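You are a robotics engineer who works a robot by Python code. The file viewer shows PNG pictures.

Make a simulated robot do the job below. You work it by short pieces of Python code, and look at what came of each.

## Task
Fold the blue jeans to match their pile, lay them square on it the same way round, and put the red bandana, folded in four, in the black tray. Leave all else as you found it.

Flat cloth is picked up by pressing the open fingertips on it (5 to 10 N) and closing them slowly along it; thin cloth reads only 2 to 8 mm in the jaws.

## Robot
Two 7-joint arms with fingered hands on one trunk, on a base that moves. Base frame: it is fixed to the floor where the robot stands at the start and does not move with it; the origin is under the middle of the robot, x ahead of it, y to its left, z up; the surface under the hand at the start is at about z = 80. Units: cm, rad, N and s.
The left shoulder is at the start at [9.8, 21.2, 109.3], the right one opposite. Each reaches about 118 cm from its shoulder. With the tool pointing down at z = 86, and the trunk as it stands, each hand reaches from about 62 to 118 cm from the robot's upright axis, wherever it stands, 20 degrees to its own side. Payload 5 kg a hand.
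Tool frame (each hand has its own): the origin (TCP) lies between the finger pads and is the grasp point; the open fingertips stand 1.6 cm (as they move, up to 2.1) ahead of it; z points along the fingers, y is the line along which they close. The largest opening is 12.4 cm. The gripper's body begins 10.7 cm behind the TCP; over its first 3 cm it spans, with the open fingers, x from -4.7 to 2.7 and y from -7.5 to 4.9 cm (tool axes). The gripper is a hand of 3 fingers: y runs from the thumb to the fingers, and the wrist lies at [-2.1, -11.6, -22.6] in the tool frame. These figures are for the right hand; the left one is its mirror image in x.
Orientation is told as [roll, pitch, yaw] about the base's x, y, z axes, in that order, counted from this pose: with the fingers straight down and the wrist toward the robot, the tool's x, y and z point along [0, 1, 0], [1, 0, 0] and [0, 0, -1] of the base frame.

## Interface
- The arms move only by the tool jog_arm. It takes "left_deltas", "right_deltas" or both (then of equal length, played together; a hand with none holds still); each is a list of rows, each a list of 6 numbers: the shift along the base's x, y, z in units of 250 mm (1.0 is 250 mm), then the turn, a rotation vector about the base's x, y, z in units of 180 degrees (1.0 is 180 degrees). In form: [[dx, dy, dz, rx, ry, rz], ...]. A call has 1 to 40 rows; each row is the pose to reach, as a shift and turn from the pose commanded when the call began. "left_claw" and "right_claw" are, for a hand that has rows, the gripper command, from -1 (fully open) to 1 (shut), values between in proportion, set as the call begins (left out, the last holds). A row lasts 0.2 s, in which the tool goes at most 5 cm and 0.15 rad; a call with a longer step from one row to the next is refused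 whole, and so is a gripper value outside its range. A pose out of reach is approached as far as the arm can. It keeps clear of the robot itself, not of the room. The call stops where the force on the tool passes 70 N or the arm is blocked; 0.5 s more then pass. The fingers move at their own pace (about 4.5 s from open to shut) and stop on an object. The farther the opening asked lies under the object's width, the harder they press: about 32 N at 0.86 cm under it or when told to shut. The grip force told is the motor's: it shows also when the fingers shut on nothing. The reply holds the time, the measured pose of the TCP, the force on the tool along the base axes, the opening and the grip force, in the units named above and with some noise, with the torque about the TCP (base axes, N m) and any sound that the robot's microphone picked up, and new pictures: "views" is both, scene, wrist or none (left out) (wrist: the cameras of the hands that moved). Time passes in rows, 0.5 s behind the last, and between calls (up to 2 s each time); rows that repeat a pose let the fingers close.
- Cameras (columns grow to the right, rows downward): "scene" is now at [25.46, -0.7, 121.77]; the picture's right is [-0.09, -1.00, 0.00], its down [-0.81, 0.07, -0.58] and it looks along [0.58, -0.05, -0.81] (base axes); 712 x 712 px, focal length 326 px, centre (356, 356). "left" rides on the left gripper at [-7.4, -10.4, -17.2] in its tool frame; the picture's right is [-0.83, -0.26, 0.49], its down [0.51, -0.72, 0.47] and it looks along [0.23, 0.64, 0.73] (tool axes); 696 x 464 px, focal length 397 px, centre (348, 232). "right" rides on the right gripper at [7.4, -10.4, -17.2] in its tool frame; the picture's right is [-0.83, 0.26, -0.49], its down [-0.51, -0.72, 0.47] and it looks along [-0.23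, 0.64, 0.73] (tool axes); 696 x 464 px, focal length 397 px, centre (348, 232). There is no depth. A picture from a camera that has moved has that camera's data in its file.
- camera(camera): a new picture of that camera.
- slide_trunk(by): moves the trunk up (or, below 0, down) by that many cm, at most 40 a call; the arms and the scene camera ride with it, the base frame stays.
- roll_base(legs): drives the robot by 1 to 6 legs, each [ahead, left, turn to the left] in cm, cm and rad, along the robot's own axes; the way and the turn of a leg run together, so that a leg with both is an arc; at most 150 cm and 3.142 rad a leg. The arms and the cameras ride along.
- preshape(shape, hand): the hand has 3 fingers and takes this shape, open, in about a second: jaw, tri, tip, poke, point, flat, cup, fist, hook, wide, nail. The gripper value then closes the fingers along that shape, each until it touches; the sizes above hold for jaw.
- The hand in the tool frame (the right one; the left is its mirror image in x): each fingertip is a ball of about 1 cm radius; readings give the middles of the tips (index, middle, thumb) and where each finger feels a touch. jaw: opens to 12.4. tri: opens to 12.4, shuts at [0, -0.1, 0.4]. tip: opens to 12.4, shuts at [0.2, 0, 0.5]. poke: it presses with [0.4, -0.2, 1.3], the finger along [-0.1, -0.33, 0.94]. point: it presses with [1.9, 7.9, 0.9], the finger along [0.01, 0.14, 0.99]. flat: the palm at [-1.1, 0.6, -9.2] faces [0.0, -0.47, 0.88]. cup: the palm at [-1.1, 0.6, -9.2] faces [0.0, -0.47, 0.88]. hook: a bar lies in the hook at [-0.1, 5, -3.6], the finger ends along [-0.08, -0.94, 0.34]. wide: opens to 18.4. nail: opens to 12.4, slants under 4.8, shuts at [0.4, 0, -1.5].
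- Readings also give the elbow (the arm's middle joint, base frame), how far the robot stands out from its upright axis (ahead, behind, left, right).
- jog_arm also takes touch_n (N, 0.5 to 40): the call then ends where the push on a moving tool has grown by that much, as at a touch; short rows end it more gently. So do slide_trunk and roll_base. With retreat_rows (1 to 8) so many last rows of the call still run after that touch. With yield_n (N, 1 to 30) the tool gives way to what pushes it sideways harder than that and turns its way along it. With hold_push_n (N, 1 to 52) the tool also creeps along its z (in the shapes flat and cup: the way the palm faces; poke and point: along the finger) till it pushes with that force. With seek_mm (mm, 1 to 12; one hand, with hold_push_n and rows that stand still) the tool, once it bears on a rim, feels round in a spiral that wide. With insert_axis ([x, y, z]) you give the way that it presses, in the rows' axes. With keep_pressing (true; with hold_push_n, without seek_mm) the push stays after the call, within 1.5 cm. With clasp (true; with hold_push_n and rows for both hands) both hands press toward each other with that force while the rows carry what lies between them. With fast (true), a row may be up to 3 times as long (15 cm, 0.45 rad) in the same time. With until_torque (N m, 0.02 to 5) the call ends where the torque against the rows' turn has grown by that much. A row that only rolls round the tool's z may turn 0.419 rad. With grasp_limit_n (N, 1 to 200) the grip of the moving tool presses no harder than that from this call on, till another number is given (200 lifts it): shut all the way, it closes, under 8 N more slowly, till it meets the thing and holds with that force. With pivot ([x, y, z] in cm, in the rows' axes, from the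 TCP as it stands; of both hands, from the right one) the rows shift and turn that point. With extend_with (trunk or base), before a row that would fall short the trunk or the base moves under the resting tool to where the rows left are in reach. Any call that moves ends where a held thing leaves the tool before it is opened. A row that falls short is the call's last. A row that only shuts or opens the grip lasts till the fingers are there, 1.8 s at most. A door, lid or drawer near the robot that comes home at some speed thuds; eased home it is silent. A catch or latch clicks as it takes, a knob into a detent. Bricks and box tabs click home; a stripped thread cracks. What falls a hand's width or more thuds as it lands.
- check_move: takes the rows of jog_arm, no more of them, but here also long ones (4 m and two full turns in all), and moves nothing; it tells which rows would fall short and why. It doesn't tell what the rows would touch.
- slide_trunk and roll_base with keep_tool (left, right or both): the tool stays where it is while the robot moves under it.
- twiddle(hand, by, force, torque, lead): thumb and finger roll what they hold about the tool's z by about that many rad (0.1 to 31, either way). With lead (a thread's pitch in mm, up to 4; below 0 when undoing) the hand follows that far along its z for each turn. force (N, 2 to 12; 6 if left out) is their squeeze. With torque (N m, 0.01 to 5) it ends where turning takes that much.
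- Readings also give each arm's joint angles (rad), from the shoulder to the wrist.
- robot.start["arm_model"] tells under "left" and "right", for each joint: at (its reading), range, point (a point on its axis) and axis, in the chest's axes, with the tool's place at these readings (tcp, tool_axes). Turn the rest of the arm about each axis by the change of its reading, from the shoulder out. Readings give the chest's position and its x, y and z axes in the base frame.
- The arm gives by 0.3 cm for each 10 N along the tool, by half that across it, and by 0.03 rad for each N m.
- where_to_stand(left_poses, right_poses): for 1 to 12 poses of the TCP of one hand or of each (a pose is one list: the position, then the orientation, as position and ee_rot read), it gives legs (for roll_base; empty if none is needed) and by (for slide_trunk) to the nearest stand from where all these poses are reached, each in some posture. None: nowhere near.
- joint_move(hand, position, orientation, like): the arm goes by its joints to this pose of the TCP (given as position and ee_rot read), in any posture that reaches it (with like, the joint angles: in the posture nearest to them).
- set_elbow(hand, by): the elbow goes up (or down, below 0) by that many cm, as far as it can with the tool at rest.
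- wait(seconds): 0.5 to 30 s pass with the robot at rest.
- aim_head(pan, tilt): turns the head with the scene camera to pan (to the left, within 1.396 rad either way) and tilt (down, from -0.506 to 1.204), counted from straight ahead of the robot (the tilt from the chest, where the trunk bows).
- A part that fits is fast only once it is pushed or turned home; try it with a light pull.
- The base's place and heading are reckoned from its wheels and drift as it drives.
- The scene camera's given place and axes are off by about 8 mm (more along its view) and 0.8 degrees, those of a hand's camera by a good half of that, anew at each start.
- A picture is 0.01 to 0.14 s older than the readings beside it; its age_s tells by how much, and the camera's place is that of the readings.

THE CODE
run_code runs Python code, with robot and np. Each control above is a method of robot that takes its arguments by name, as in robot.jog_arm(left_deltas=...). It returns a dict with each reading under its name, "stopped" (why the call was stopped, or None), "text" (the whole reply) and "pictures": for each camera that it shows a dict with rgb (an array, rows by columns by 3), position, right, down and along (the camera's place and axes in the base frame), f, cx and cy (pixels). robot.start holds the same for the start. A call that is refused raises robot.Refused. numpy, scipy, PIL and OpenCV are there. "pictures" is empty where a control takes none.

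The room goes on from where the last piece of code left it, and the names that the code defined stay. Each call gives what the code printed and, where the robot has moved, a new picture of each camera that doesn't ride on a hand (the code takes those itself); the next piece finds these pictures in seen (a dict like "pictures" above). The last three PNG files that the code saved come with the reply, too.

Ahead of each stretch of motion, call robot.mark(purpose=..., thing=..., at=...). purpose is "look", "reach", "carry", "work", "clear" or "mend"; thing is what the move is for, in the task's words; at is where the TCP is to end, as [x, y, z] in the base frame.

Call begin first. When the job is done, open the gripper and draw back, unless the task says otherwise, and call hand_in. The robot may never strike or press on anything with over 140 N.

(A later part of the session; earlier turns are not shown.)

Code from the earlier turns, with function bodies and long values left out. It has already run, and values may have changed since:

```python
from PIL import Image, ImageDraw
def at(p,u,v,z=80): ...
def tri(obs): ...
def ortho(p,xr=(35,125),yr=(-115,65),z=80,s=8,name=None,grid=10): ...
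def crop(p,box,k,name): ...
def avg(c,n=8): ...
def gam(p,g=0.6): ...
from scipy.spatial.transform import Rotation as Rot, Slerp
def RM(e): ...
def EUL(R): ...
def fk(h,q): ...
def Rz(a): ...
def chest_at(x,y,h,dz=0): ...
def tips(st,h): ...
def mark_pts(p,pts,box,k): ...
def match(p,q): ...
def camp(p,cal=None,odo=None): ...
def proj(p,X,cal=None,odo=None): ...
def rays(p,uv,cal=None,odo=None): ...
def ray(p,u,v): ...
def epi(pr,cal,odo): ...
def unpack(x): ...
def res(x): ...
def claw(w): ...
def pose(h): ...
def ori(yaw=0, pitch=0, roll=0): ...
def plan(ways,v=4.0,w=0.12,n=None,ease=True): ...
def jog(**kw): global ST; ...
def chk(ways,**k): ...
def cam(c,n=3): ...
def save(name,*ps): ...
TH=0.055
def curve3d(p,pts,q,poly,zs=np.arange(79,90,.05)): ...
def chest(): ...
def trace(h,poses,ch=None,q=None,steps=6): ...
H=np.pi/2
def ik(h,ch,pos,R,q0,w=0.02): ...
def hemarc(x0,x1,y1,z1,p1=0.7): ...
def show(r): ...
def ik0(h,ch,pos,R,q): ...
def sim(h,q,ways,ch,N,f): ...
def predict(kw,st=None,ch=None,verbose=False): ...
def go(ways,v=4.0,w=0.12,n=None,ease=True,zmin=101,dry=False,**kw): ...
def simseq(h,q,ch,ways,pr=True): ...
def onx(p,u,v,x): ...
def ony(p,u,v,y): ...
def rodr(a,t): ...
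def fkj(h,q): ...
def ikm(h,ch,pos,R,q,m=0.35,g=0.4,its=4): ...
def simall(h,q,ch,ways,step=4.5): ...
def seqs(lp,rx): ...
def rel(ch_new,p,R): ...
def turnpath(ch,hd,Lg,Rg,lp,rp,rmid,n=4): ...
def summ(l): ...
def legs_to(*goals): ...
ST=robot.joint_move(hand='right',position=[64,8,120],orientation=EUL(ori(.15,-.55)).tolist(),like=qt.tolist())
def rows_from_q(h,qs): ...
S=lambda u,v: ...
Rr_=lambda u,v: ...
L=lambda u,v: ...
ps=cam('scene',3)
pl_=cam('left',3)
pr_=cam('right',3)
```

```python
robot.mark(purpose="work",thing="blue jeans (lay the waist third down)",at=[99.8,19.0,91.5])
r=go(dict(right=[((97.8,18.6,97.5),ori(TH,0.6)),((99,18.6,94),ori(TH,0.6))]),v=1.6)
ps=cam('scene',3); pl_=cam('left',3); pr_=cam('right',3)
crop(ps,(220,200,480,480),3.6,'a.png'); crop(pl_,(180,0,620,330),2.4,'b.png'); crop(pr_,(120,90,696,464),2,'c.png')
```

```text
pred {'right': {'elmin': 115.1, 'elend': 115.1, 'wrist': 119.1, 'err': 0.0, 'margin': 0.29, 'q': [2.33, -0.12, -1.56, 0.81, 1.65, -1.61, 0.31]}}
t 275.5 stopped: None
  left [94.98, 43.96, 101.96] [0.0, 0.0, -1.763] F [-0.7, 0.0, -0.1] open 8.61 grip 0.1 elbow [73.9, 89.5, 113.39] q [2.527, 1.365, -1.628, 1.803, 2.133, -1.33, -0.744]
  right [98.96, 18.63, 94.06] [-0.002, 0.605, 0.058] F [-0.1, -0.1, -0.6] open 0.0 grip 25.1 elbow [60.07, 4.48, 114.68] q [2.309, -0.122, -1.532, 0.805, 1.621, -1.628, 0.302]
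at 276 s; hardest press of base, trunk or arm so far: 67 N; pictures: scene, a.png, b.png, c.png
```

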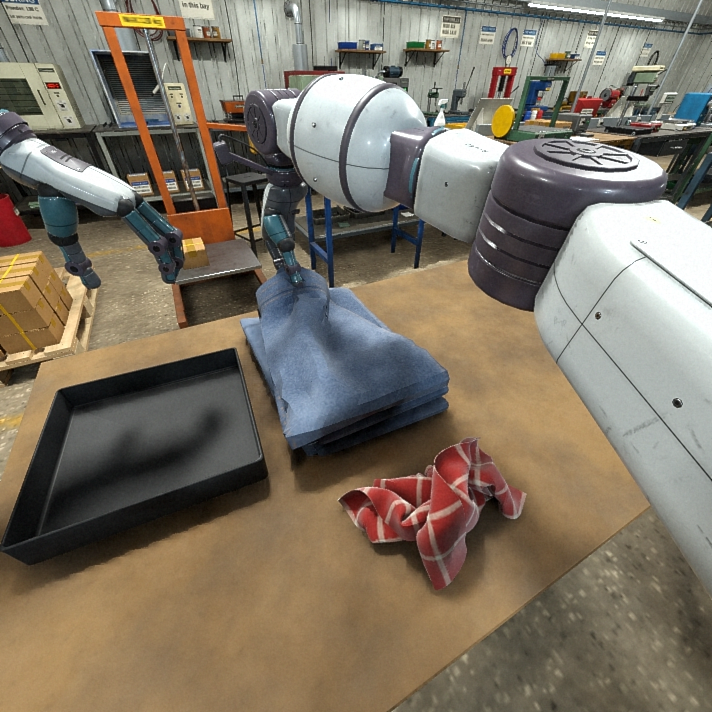

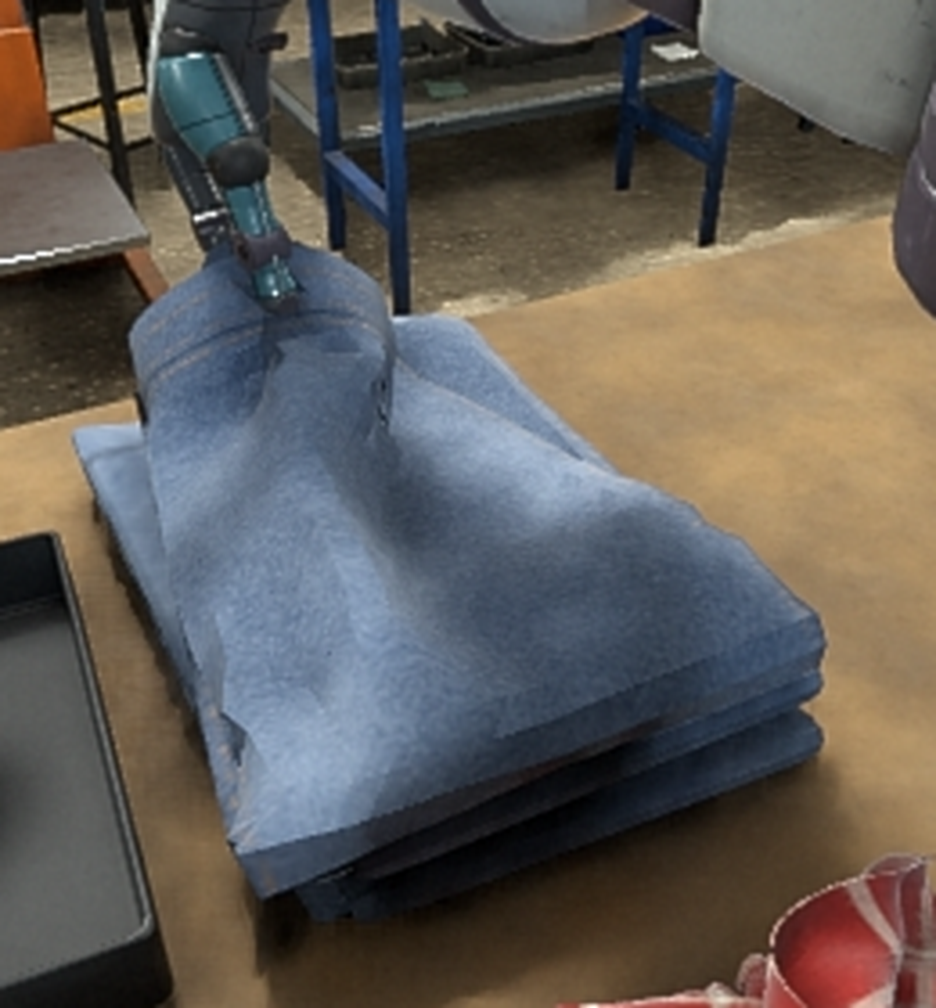

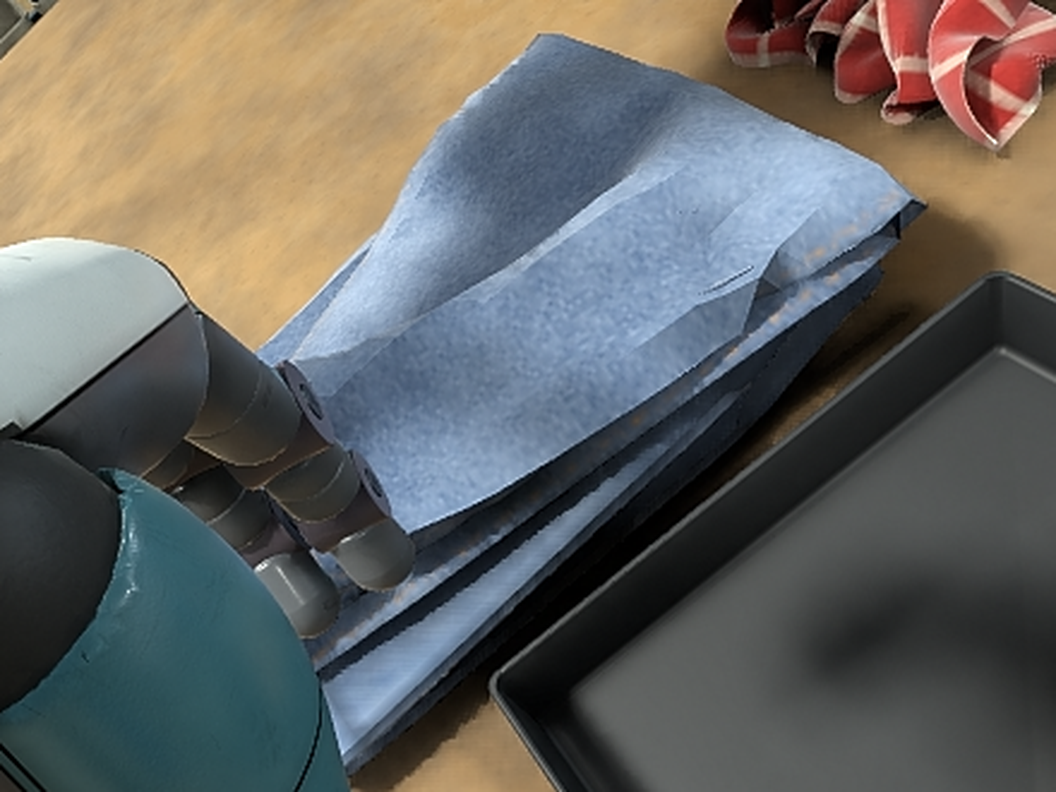

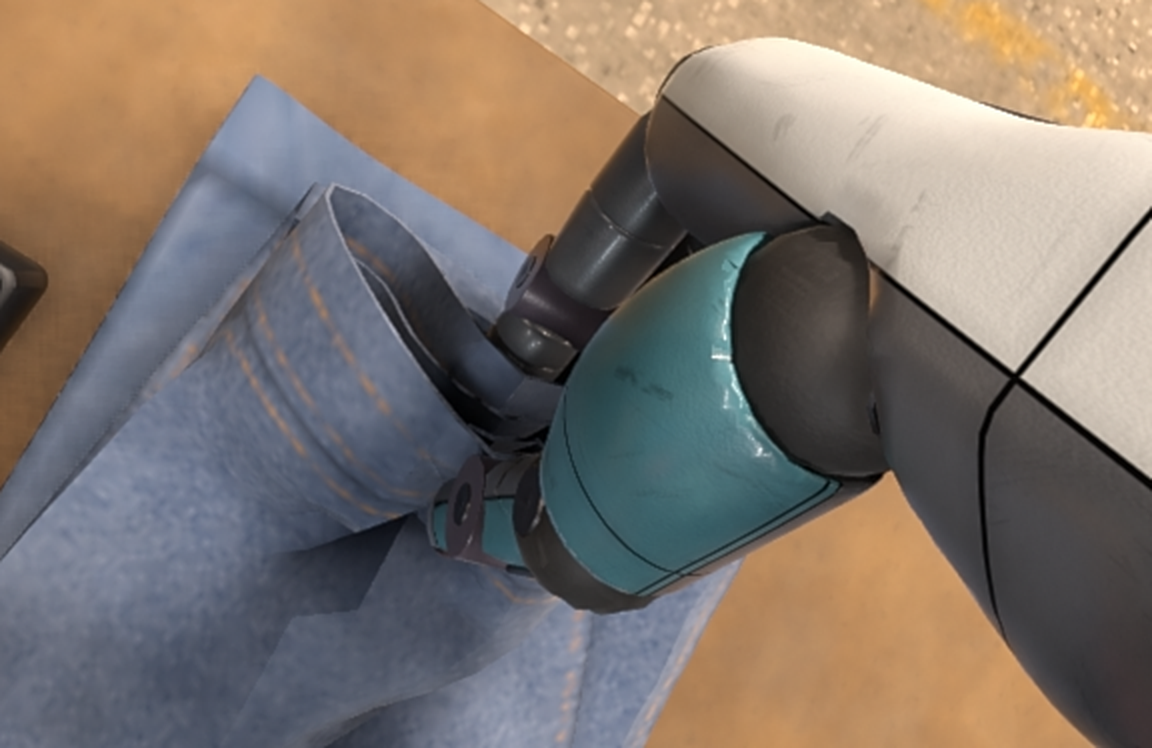

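```python
ps=cam('scene',8); pr_=cam('right',4)
def crop2(p,box,k,name,g=1.0):
    im=p['rgb'].astype(float)/255; im=(im**g*255).astype(np.uint8)
    Image.fromarray(im).crop(box).resize((int((box[2]-box[0])*k),int((box[3]-box[1])*k)),Image.BICUBIC).save(name)
crop2(ps,(245,250,385,360),8,'a.png',0.75); crop2(pr_,(260,320,520,464),4.5,'b.png',0.8)
for z in (89,91): print(z,[at(ps,u,v,z).round(1) for u,v in [(327,318),(330,301),(395,332),(412,338)]])
```

```text
89 [array([91.6, 14.8, 89. ]), array([97.4, 12.1, 89. ]), array([82.3,  4.9, 89. ]), array([79.5,  3. , 89. ])]
91 [array([88.7, 15.8, 91. ]), array([94.2, 13.2, 91. ]), array([79.9,  6.4, 91. ]), array([77.3,  4.6, 91. ])]
at 276 s; hardest press of base, trunk or arm so far: 67 N; pictures: a.png, b.png
```

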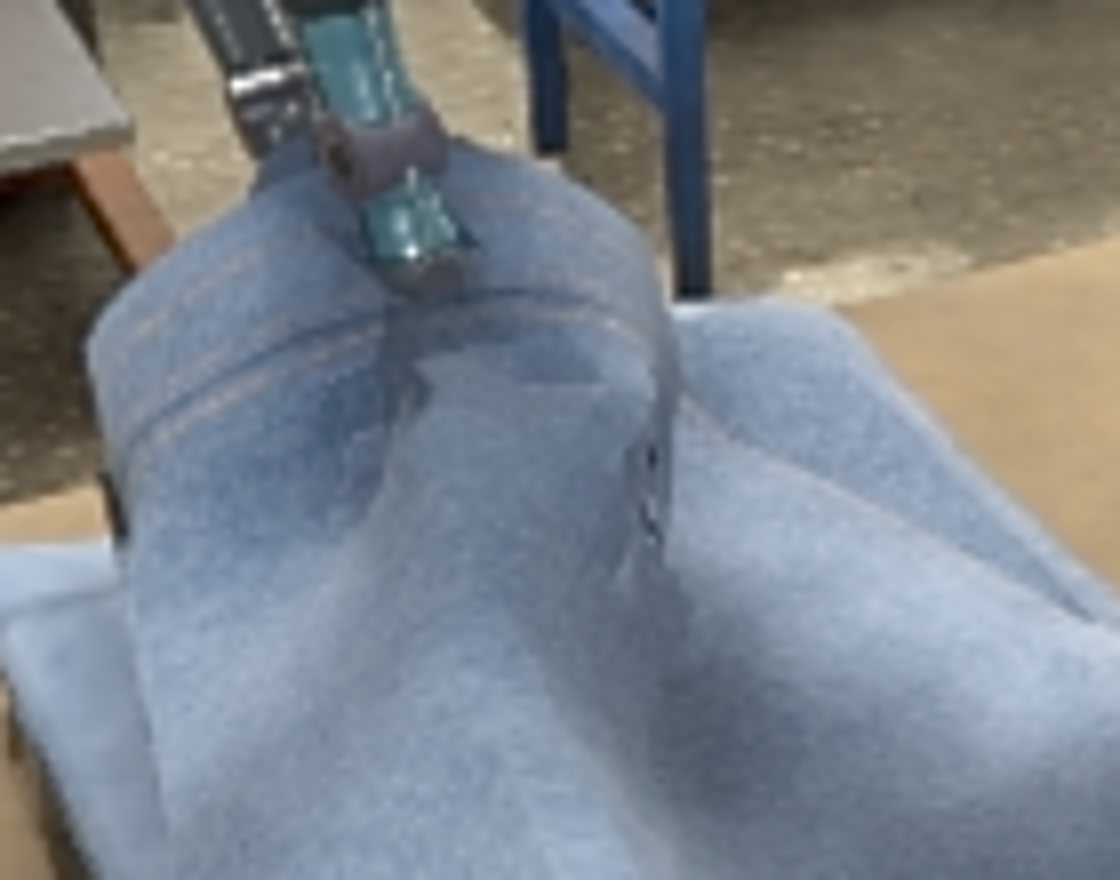

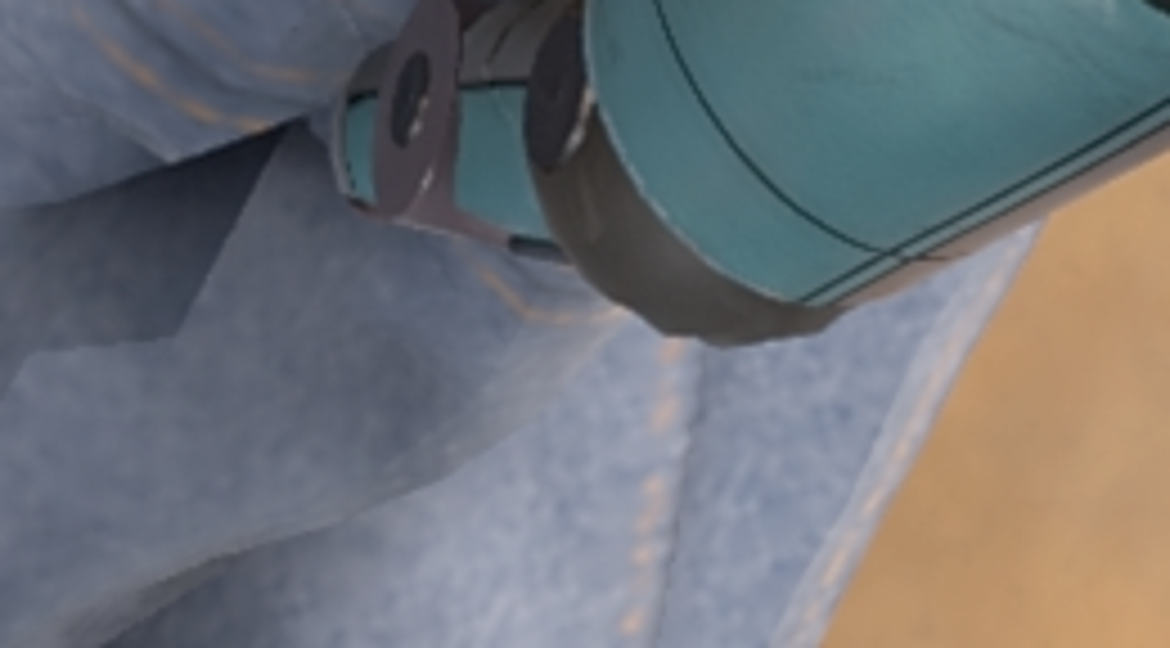

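```python
robot.mark(purpose="work",thing="blue jeans (spread the waistband as it is laid down)",at=[97.3,12.3,96.5])
Rw=ori(TH,0.6)
r=go(dict(right=[((96.3,17,100.5),Rw),((95.5,12.3,100.5),Rw),((97.3,12.0,96.5),Rw)]),v=2.0)
ps=cam('scene',4); pl_=cam('left',3); pr_=cam('right',3)
crop2(ps,(220,200,480,480),3.6,'a.png',0.8); crop(pl_,(180,0,620,330),2.2,'b.png'); crop(pr_,(120,90,696,464),1.8,'c.png')
```

```text
pred {'right': {'elmin': 115.2, 'elend': 116.5, 'wrist': 120.1, 'err': 0.0, 'margin': 0.29, 'q': [2.35, -0.01, -1.55, 0.86, 1.66, -1.63, 0.26]}}
t 278.3 stopped: None
  left [94.99, 43.95, 101.96] [0.0, 0.0, -1.763] F [-0.9, -0.6, -0.5] open 8.61 grip 0.0 elbow [73.9, 89.5, 113.39] q [2.529, 1.365, -1.628, 1.803, 2.133, -1.332, -0.742]
  right [97.38, 11.95, 96.45] [0.007, 0.6, 0.061] F [-0.3, 0.1, -1.2] open 0.0 grip 25.3 elbow [57.9, -0.09, 115.81] q [2.33, -0.016, -1.517, 0.855, 1.632, -1.651, 0.253]
at 278 s; hardest press of base, trunk or arm so far: 67 N; pictures: scene, a.png, b.png, c.png
```

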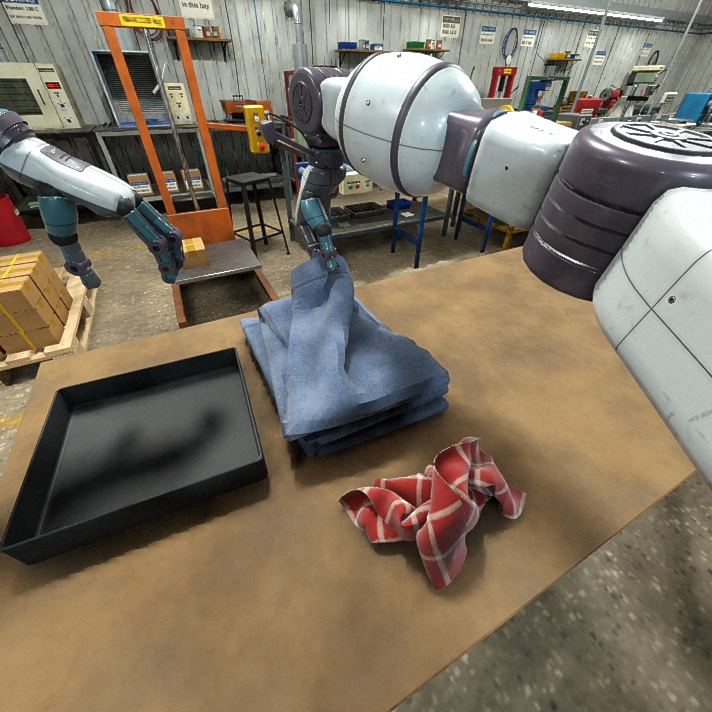

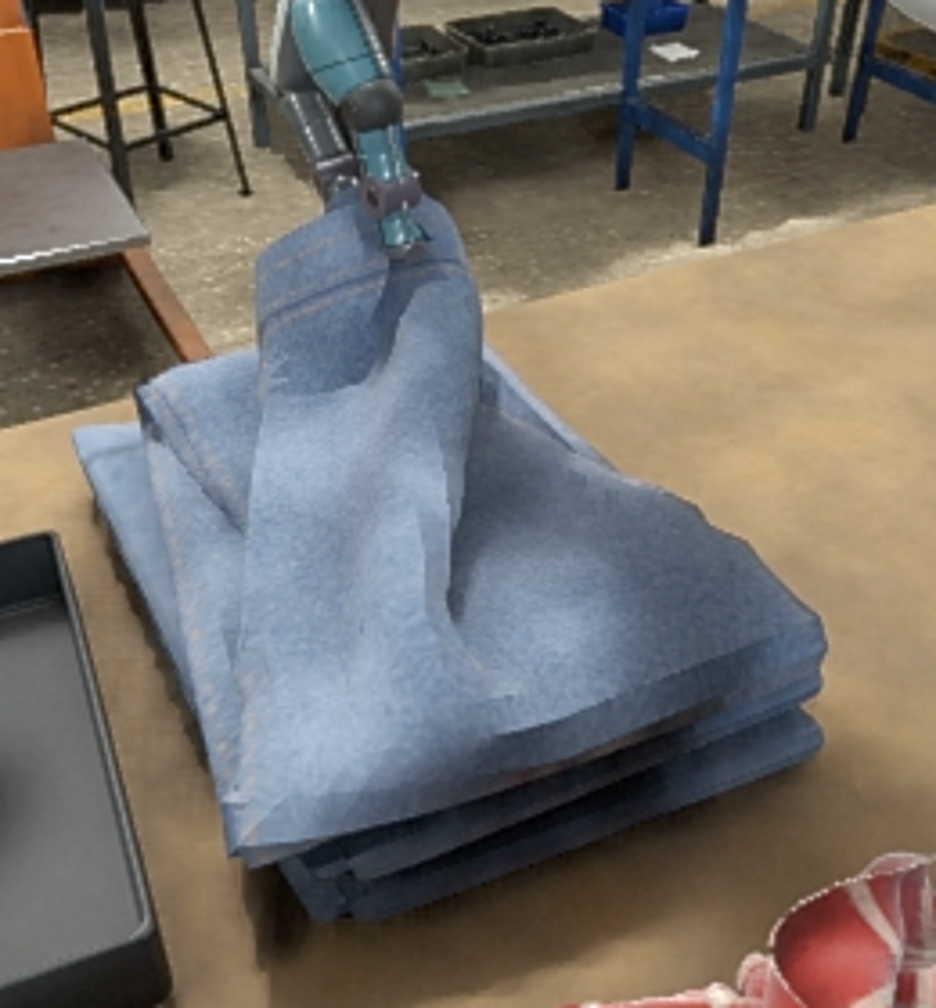

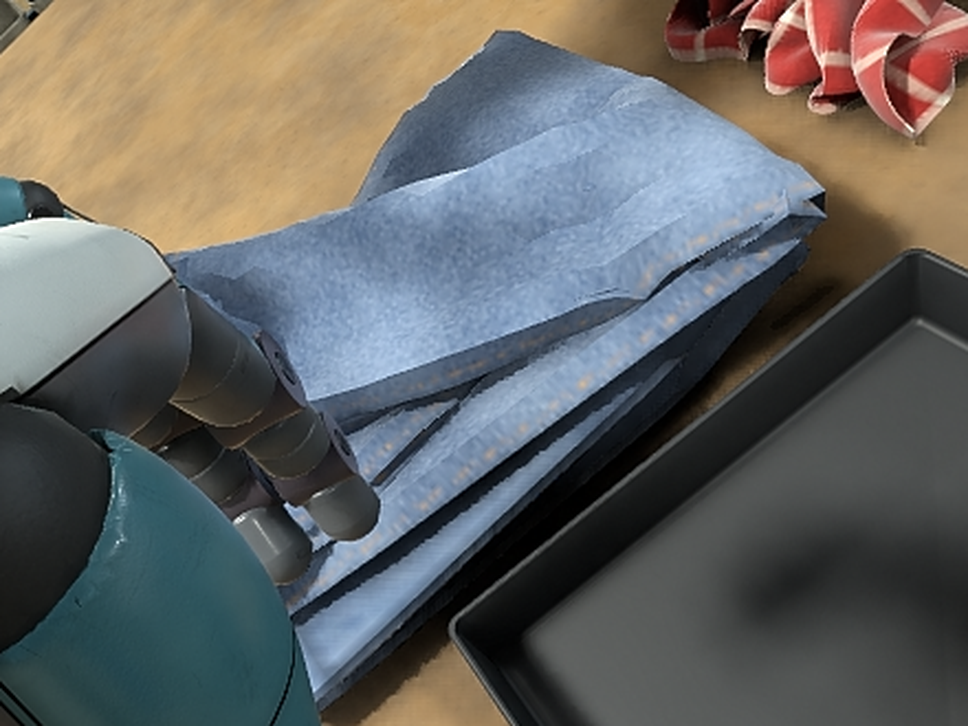

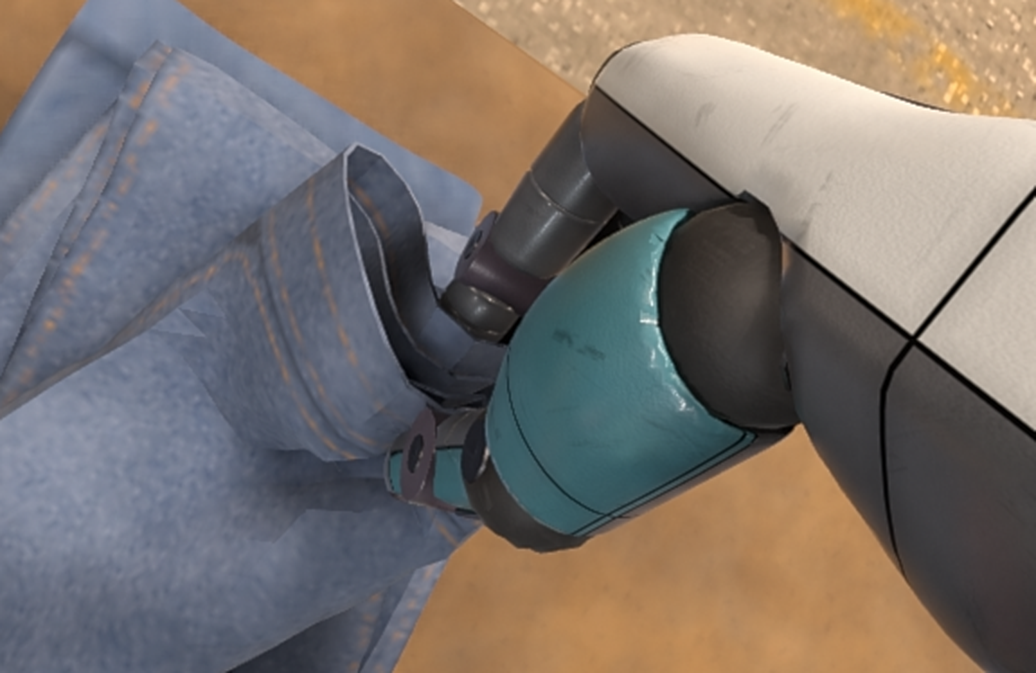

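```python
RZ=lambda a:Rot.from_rotvec([0,0,a]).as_matrix()
Rw2=Rw@RZ(0.5)
r=go(dict(right=[((94.3,11,100.3),Rw@RZ(0.3)),((94.3,9.3,99.5),Rw2),((96,9.6,96.2),Rw2)]),v=1.8)
ps=cam('scene',4); pl_=cam('left',3); pr_=cam('right',3)
crop2(ps,(220,200,480,480),3.6,'a.png',0.8); crop(pl_,(180,0,620,330),2.2,'b.png'); crop(pr_,(120,90,696,464),1.8,'c.png')
```

```text
pred {'right': {'elmin': 116.4, 'elend': 120.2, 'wrist': 121.1, 'err': 0.0, 'margin': 0.28, 'q': [2.44, -0.01, -1.75, 0.96, 1.6, -1.68, 0.72]}}
t 280.6 stopped: None
  left [94.98, 43.94, 101.97] [0.0, 0.0, -1.763] F [-0.8, 0.2, 0.0] open 8.61 grip 0.0 elbow [73.78, 89.51, 113.49] q [2.525, 1.365, -1.63, 1.803, 2.133, -1.33, -0.744]
  right [95.95, 9.63, 96.21] [-0.318, 0.515, -0.534] F [0.0, -0.2, -1.1] open 0.0 grip 24.9 elbow [57.21, -0.49, 118.1] q [2.386, -0.002, -1.639, 0.969, 1.491, -1.733, 0.73]
at 281 s; hardest press of base, trunk or arm so far: 67 N; pictures: scene, a.png, b.png, c.png
```

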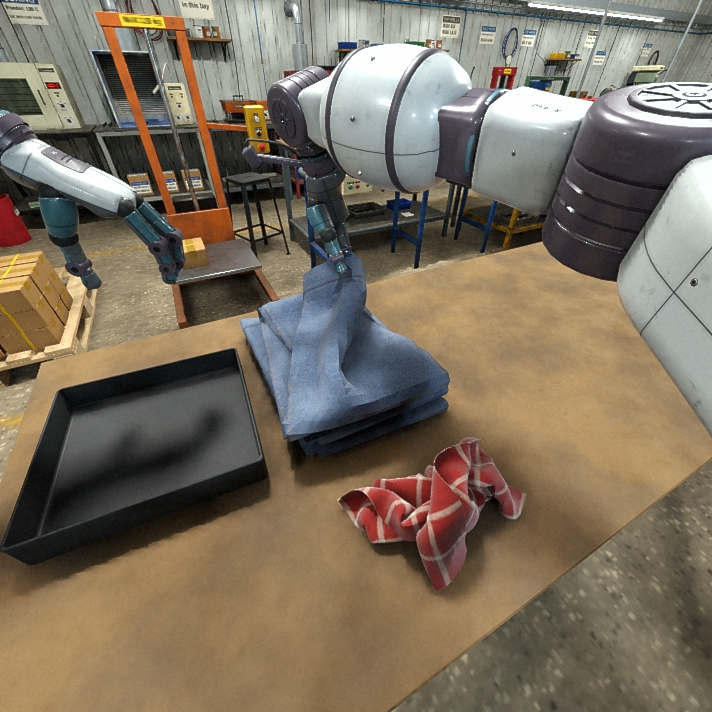

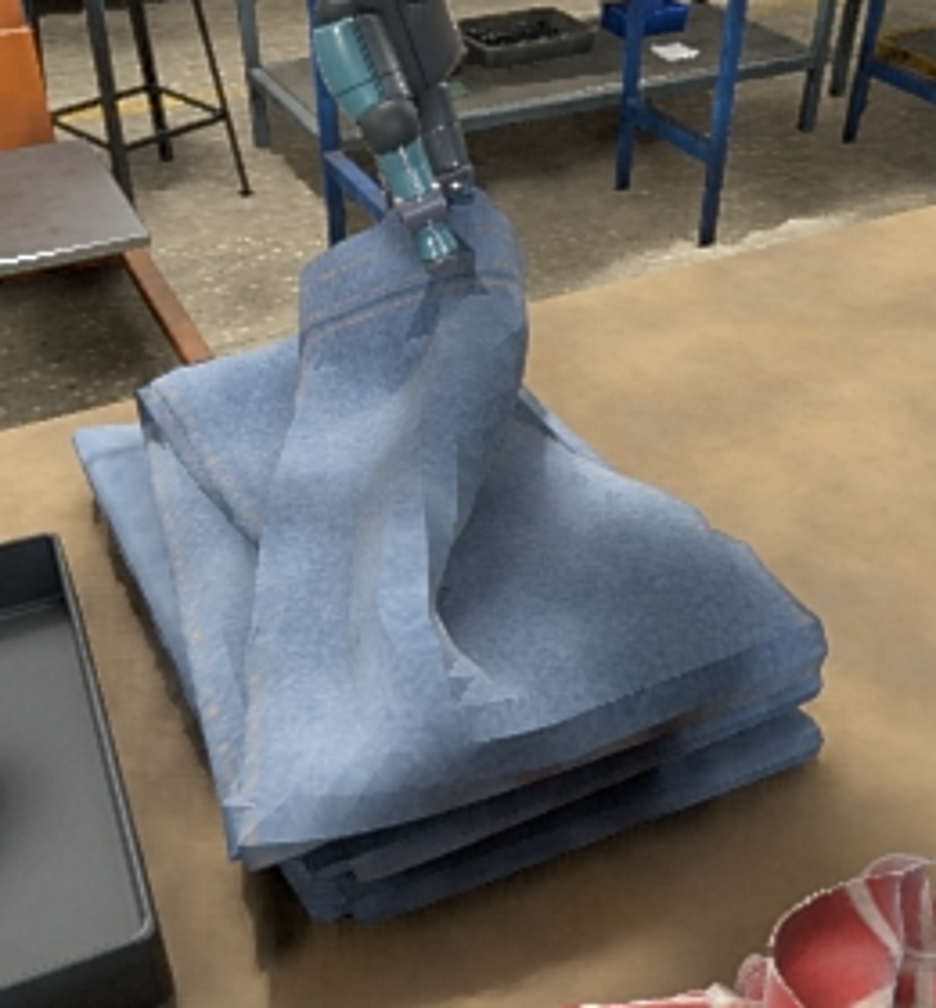

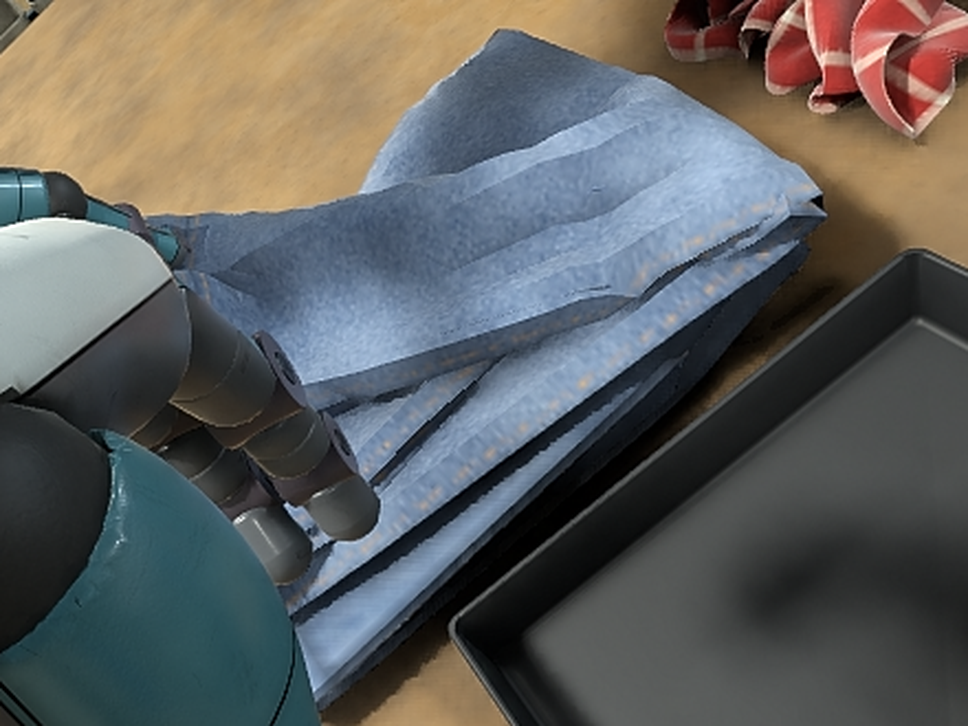

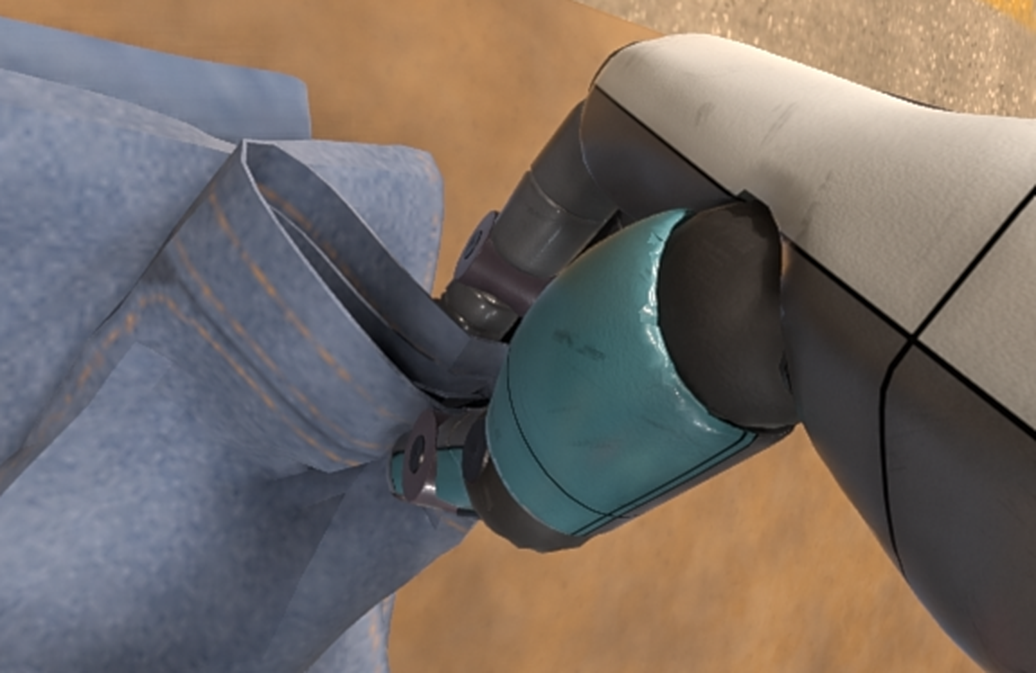

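```python
robot.mark(purpose="work",thing="blue jeans (lay the waistband down)",at=[99.3,18.3,92])
r=go(dict(right=[((97.3,13,95),Rw@RZ(0.2)),((98.5,16.3,93.6),Rw@RZ(-0.1)),((99.3,18.3,92.2),Rw@RZ(-0.1))]),v=1.5)
ps=cam('scene',4); pl_=cam('left',3); pr_=cam('right',3)
crop2(ps,(220,200,480,480),3.6,'a.png',0.8); crop(pl_,(180,0,620,330),2.2,'b.png'); crop(pr_,(120,90,696,464),1.8,'c.png')
```

```text
pred {'right': {'elmin': 113.5, 'elend': 113.5, 'wrist': 117.2, 'err': 0.0, 'margin': 0.28, 'q': [2.28, -0.12, -1.53, 0.78, 1.66, -1.59, 0.2]}}
t 283.4 stopped: None
  left [94.97, 43.95, 101.97] [0.0, 0.0, -1.763] F [-0.7, -0.2, -0.2] open 8.61 grip 0.0 elbow [73.93, 89.5, 113.41] q [2.527, 1.365, -1.628, 1.803, 2.133, -1.33, -0.744]
  right [99.27, 18.29, 92.23] [0.068, 0.593, 0.178] F [-0.1, -0.3, -0.1] open 0.0 grip 24.9 elbow [60.09, 4.11, 112.91] q [2.267, -0.115, -1.496, 0.785, 1.62, -1.607, 0.201]
at 283 s; hardest press of base, trunk or arm so far: 67 N; pictures: scene, a.png, b.png, c.png
```

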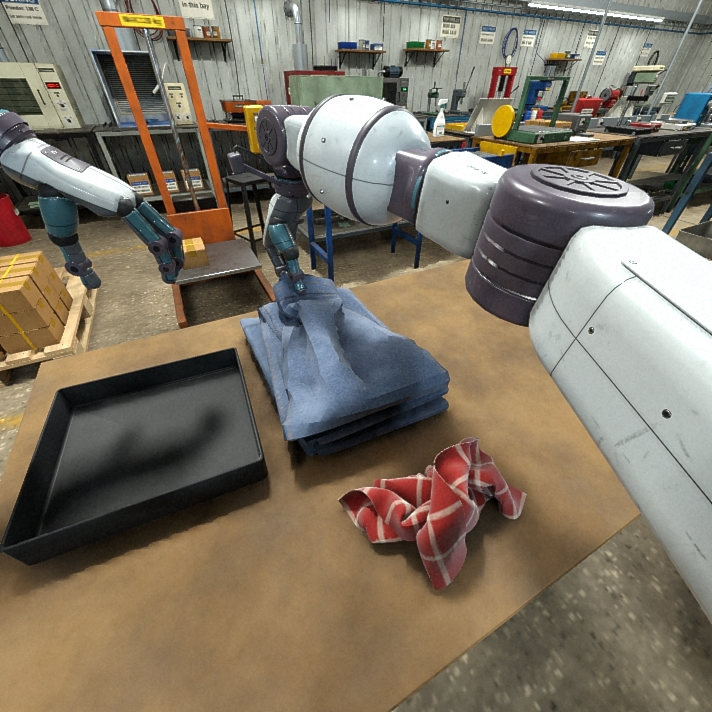

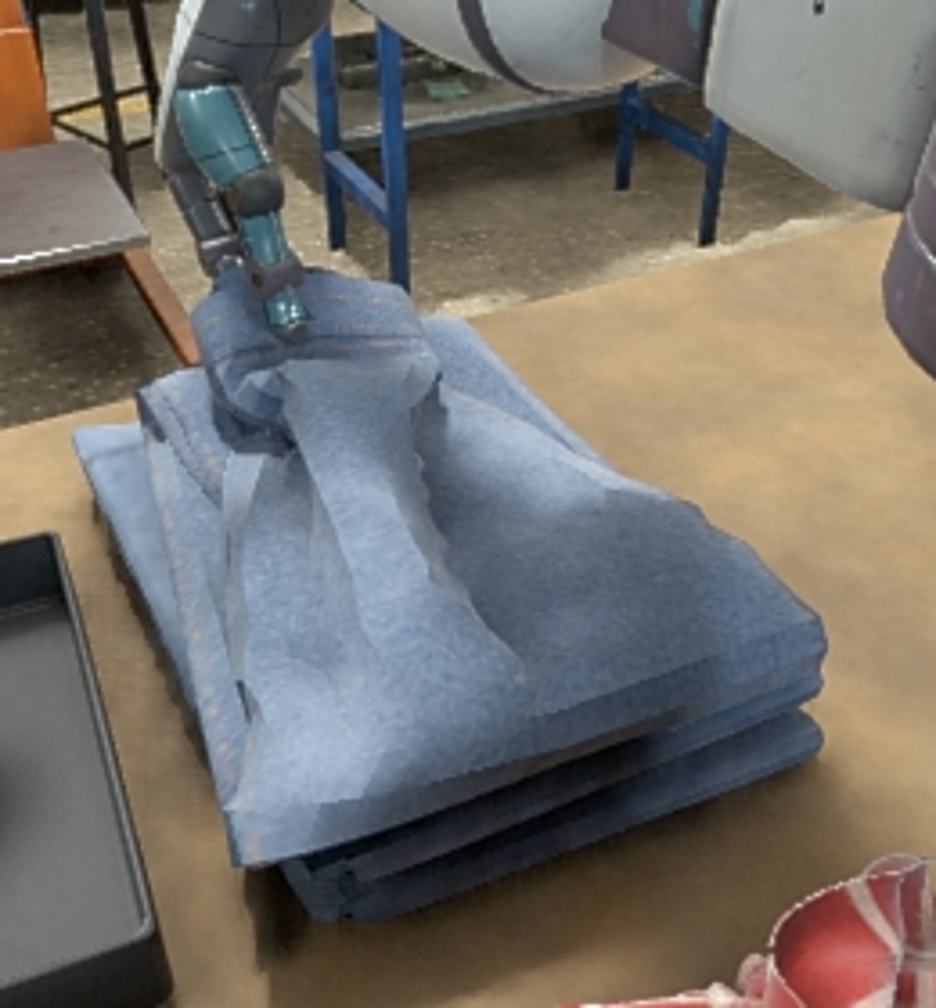

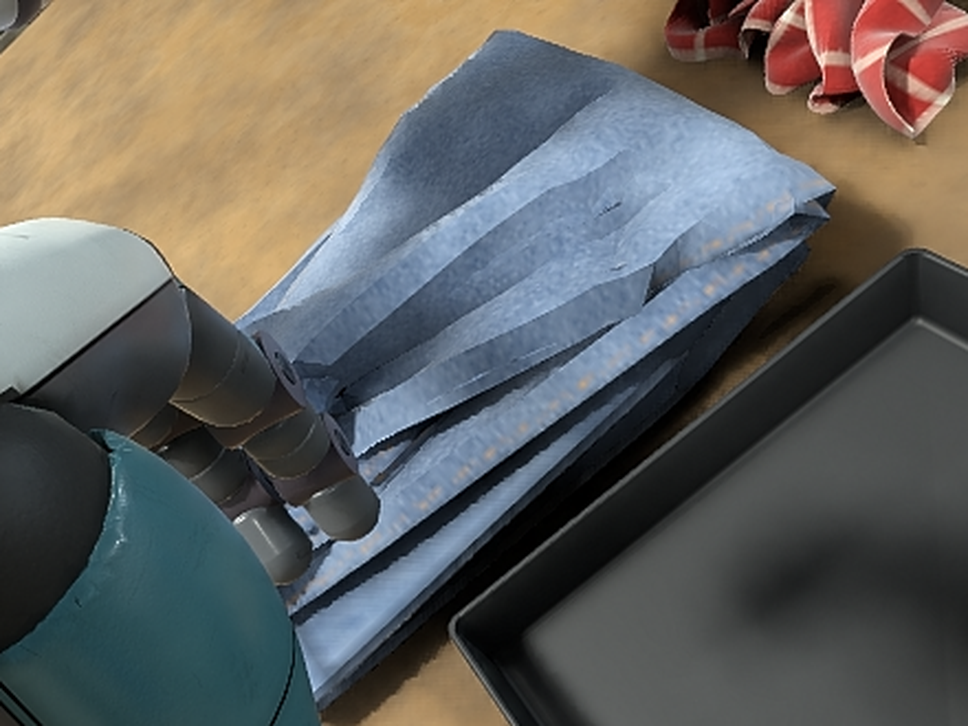

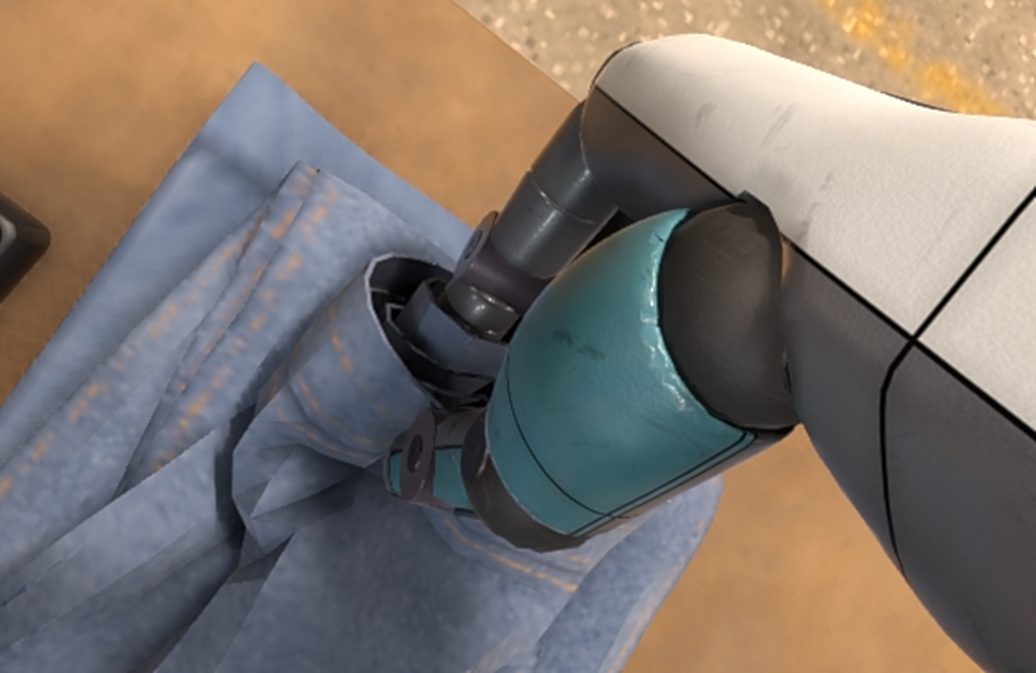

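```python
robot.mark(purpose="mend",thing="blue jeans (waistband's left corner)",at=[99.3,21.6,94])
Rl=ori(TH-H,0)
pL,RL=pose('left')
r=go(dict(right=[((97.3,18.3,98),Rw),((95,19.5,102.5),Rw@RZ(-0.15)),((96.3,21.8,100.5),Rw@RZ(-0.2)),((99.0,21.8,94.5),Rw@RZ(-0.15))],
          left=[((95.3,43.7,101.5),ori(TH-H-0.2,0)),((95.8,43,100.5),ori(TH-H-0.13,0)),((96,42.5,99.5),ori(TH-H-0.08,0)),((96.3,41.5,97.5),Rl)]),v=1.8,left_claw=-1)
ps=cam('scene',4); pl_=cam('left',3); pr_=cam('right',3)
crop2(ps,(150,200,480,480),3.2,'a.png',0.8); crop(pl_,(180,0,696,400),2,'b.png'); crop(pr_,(60,60,696,464),1.7,'c.png')
```

```text
pred {'left': {'elmin': 112.7, 'elend': 112.7, 'wrist': 120.1, 'err': 0.0, 'margin': 0.44, 'q': [2.49, 1.37, -1.68, 1.87, 1.97, -1.15, -0.49]}, 'right': {'elmin': 113.3, 'elend': 114.7, 'wrist': 117.7, 'err': 0.0, 'margin': 0.25, 'q': [2.31, -0.15, -1.52, 0.78, 1.7, -1.61, 0.2]}}
t 287.1 stopped: None
  left [96.29, 41.49, 97.47] [0.0, -0.003, -1.518] F [-0.6, -0.1, -0.2] open 12.38 grip 0.0 elbow [73.8, 89.71, 112.5] q [2.471, 1.375, -1.655, 1.869, 1.969, -1.15, -0.489]
  right [99.06, 21.82, 94.49] [0.105, 0.592, 0.242] F [0.2, -0.3, -0.5] open 0.0 grip 25.8 elbow [60.51, 5.7, 115.1] q [2.32, -0.148, -1.546, 0.782, 1.728, -1.595, 0.19]
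at 287 s; hardest press of base, trunk or arm so far: 67 N; pictures: scene, a.png, b.png, c.png
```

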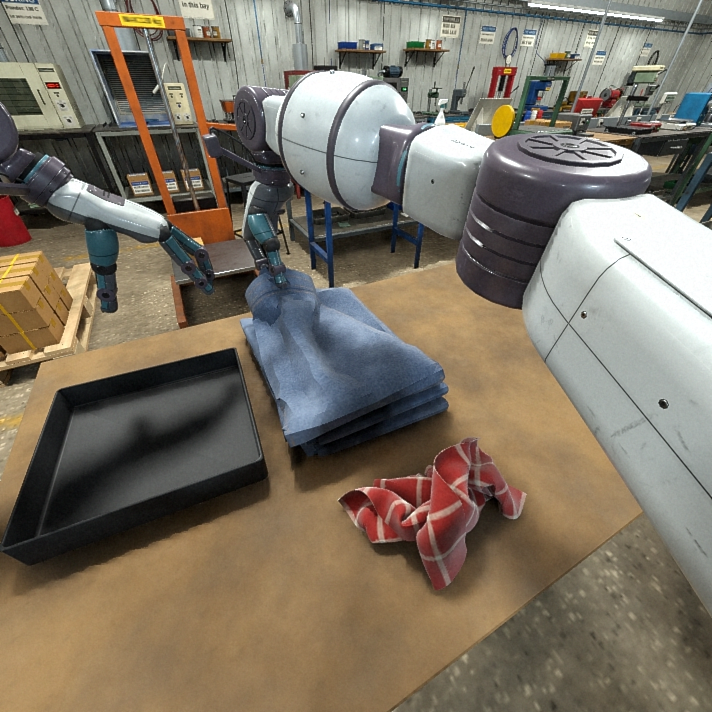

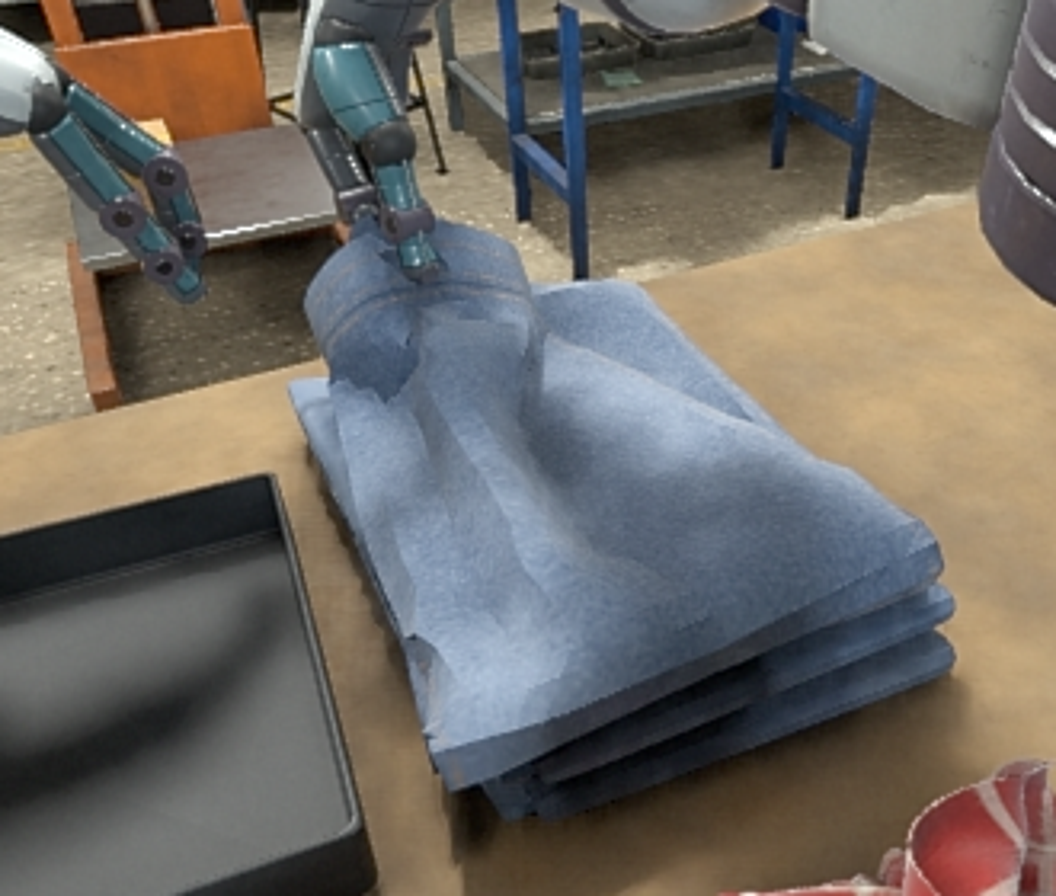

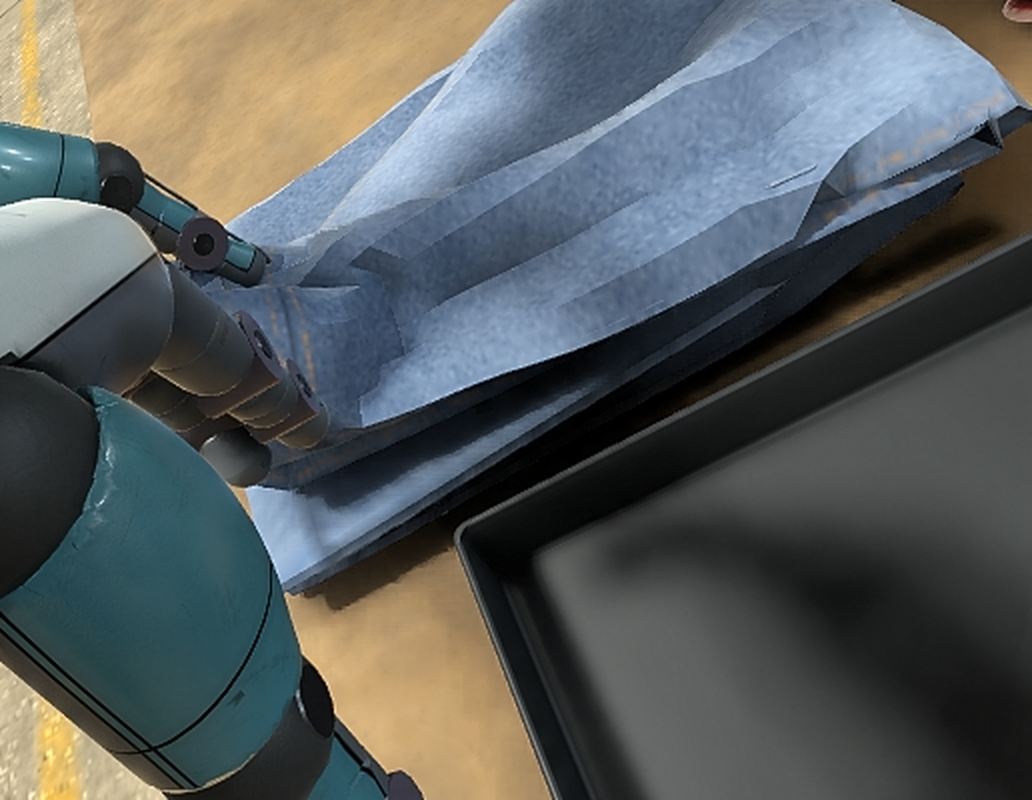

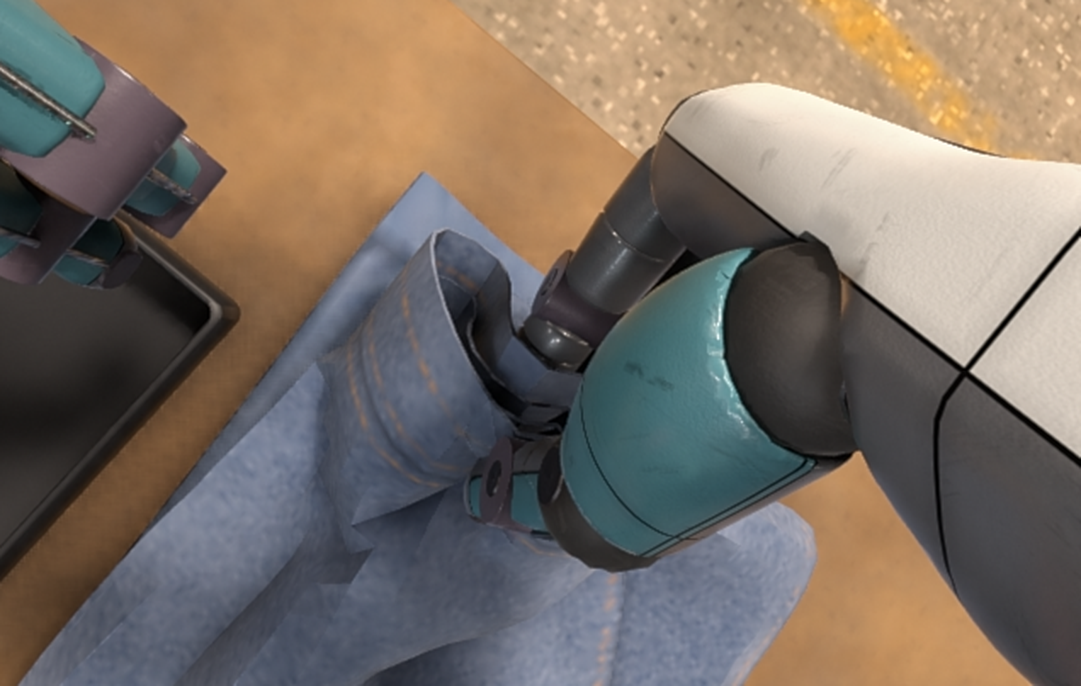

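```python
print('corner',tri([(ps,245.3,292.2),(pr_,317,196)]))
print('kink',tri([(ps,253.8,318.8),(pr_,247,273),(pl_,360,200)]))
print('edge mid',tri([(ps,150+405/3.2,200+633/3.2),(pl_,180+800/2,243/2)]))
print('pile corner',tri([(ps,150+289/3.2,200+382/3.2),(pr_,60+424/1.7,60+173/1.7)]))
print('near L',tri([(ps,150+432/3.2,200+748/3.2),(pl_,180+1020/2,105/2)]))
print([at(ps,150+u/3.2,200+v/3.2,88).round(1) for u,v in [(925,525),(850,468),(700,650)]])
print(tips(ST,'left'))
```

```text
corner (array([102.72,  27.88,  91.87]), [array([ 0.5, -0.1]), array([-1.3, -1.3])])
kink (array([96.09, 27.76, 89.87]), [array([ 0.8, -1.6]), array([-3. ,  7.8]), array([-0.8,  6.4])])
edge mid (array([77.09, 28.69, 86.51]), [array([-0.9,  1.2]), array([-2.4, -1.4])])
pile corner (array([105.66,  30.07,  84.15]), [array([ 0.5, -0.1]), array([-1. , -1.1])])
near L (array([69.1 , 29.17, 87.72]), [array([-0.5,  0.6]), array([-1.4, -0.6])])
[array([72.5,  1.9, 88. ]), array([78.2,  2.9, 88. ]), array([69.4, 16.4, 88. ])]
[[95.85 34.41 97.1 ]
 [98.17 34.5  97.03]
 [95.89 48.77 97.24]]
at 287 s; hardest press of base, trunk or arm so far: 67 N; pictures: none, as the robot has not moved
```

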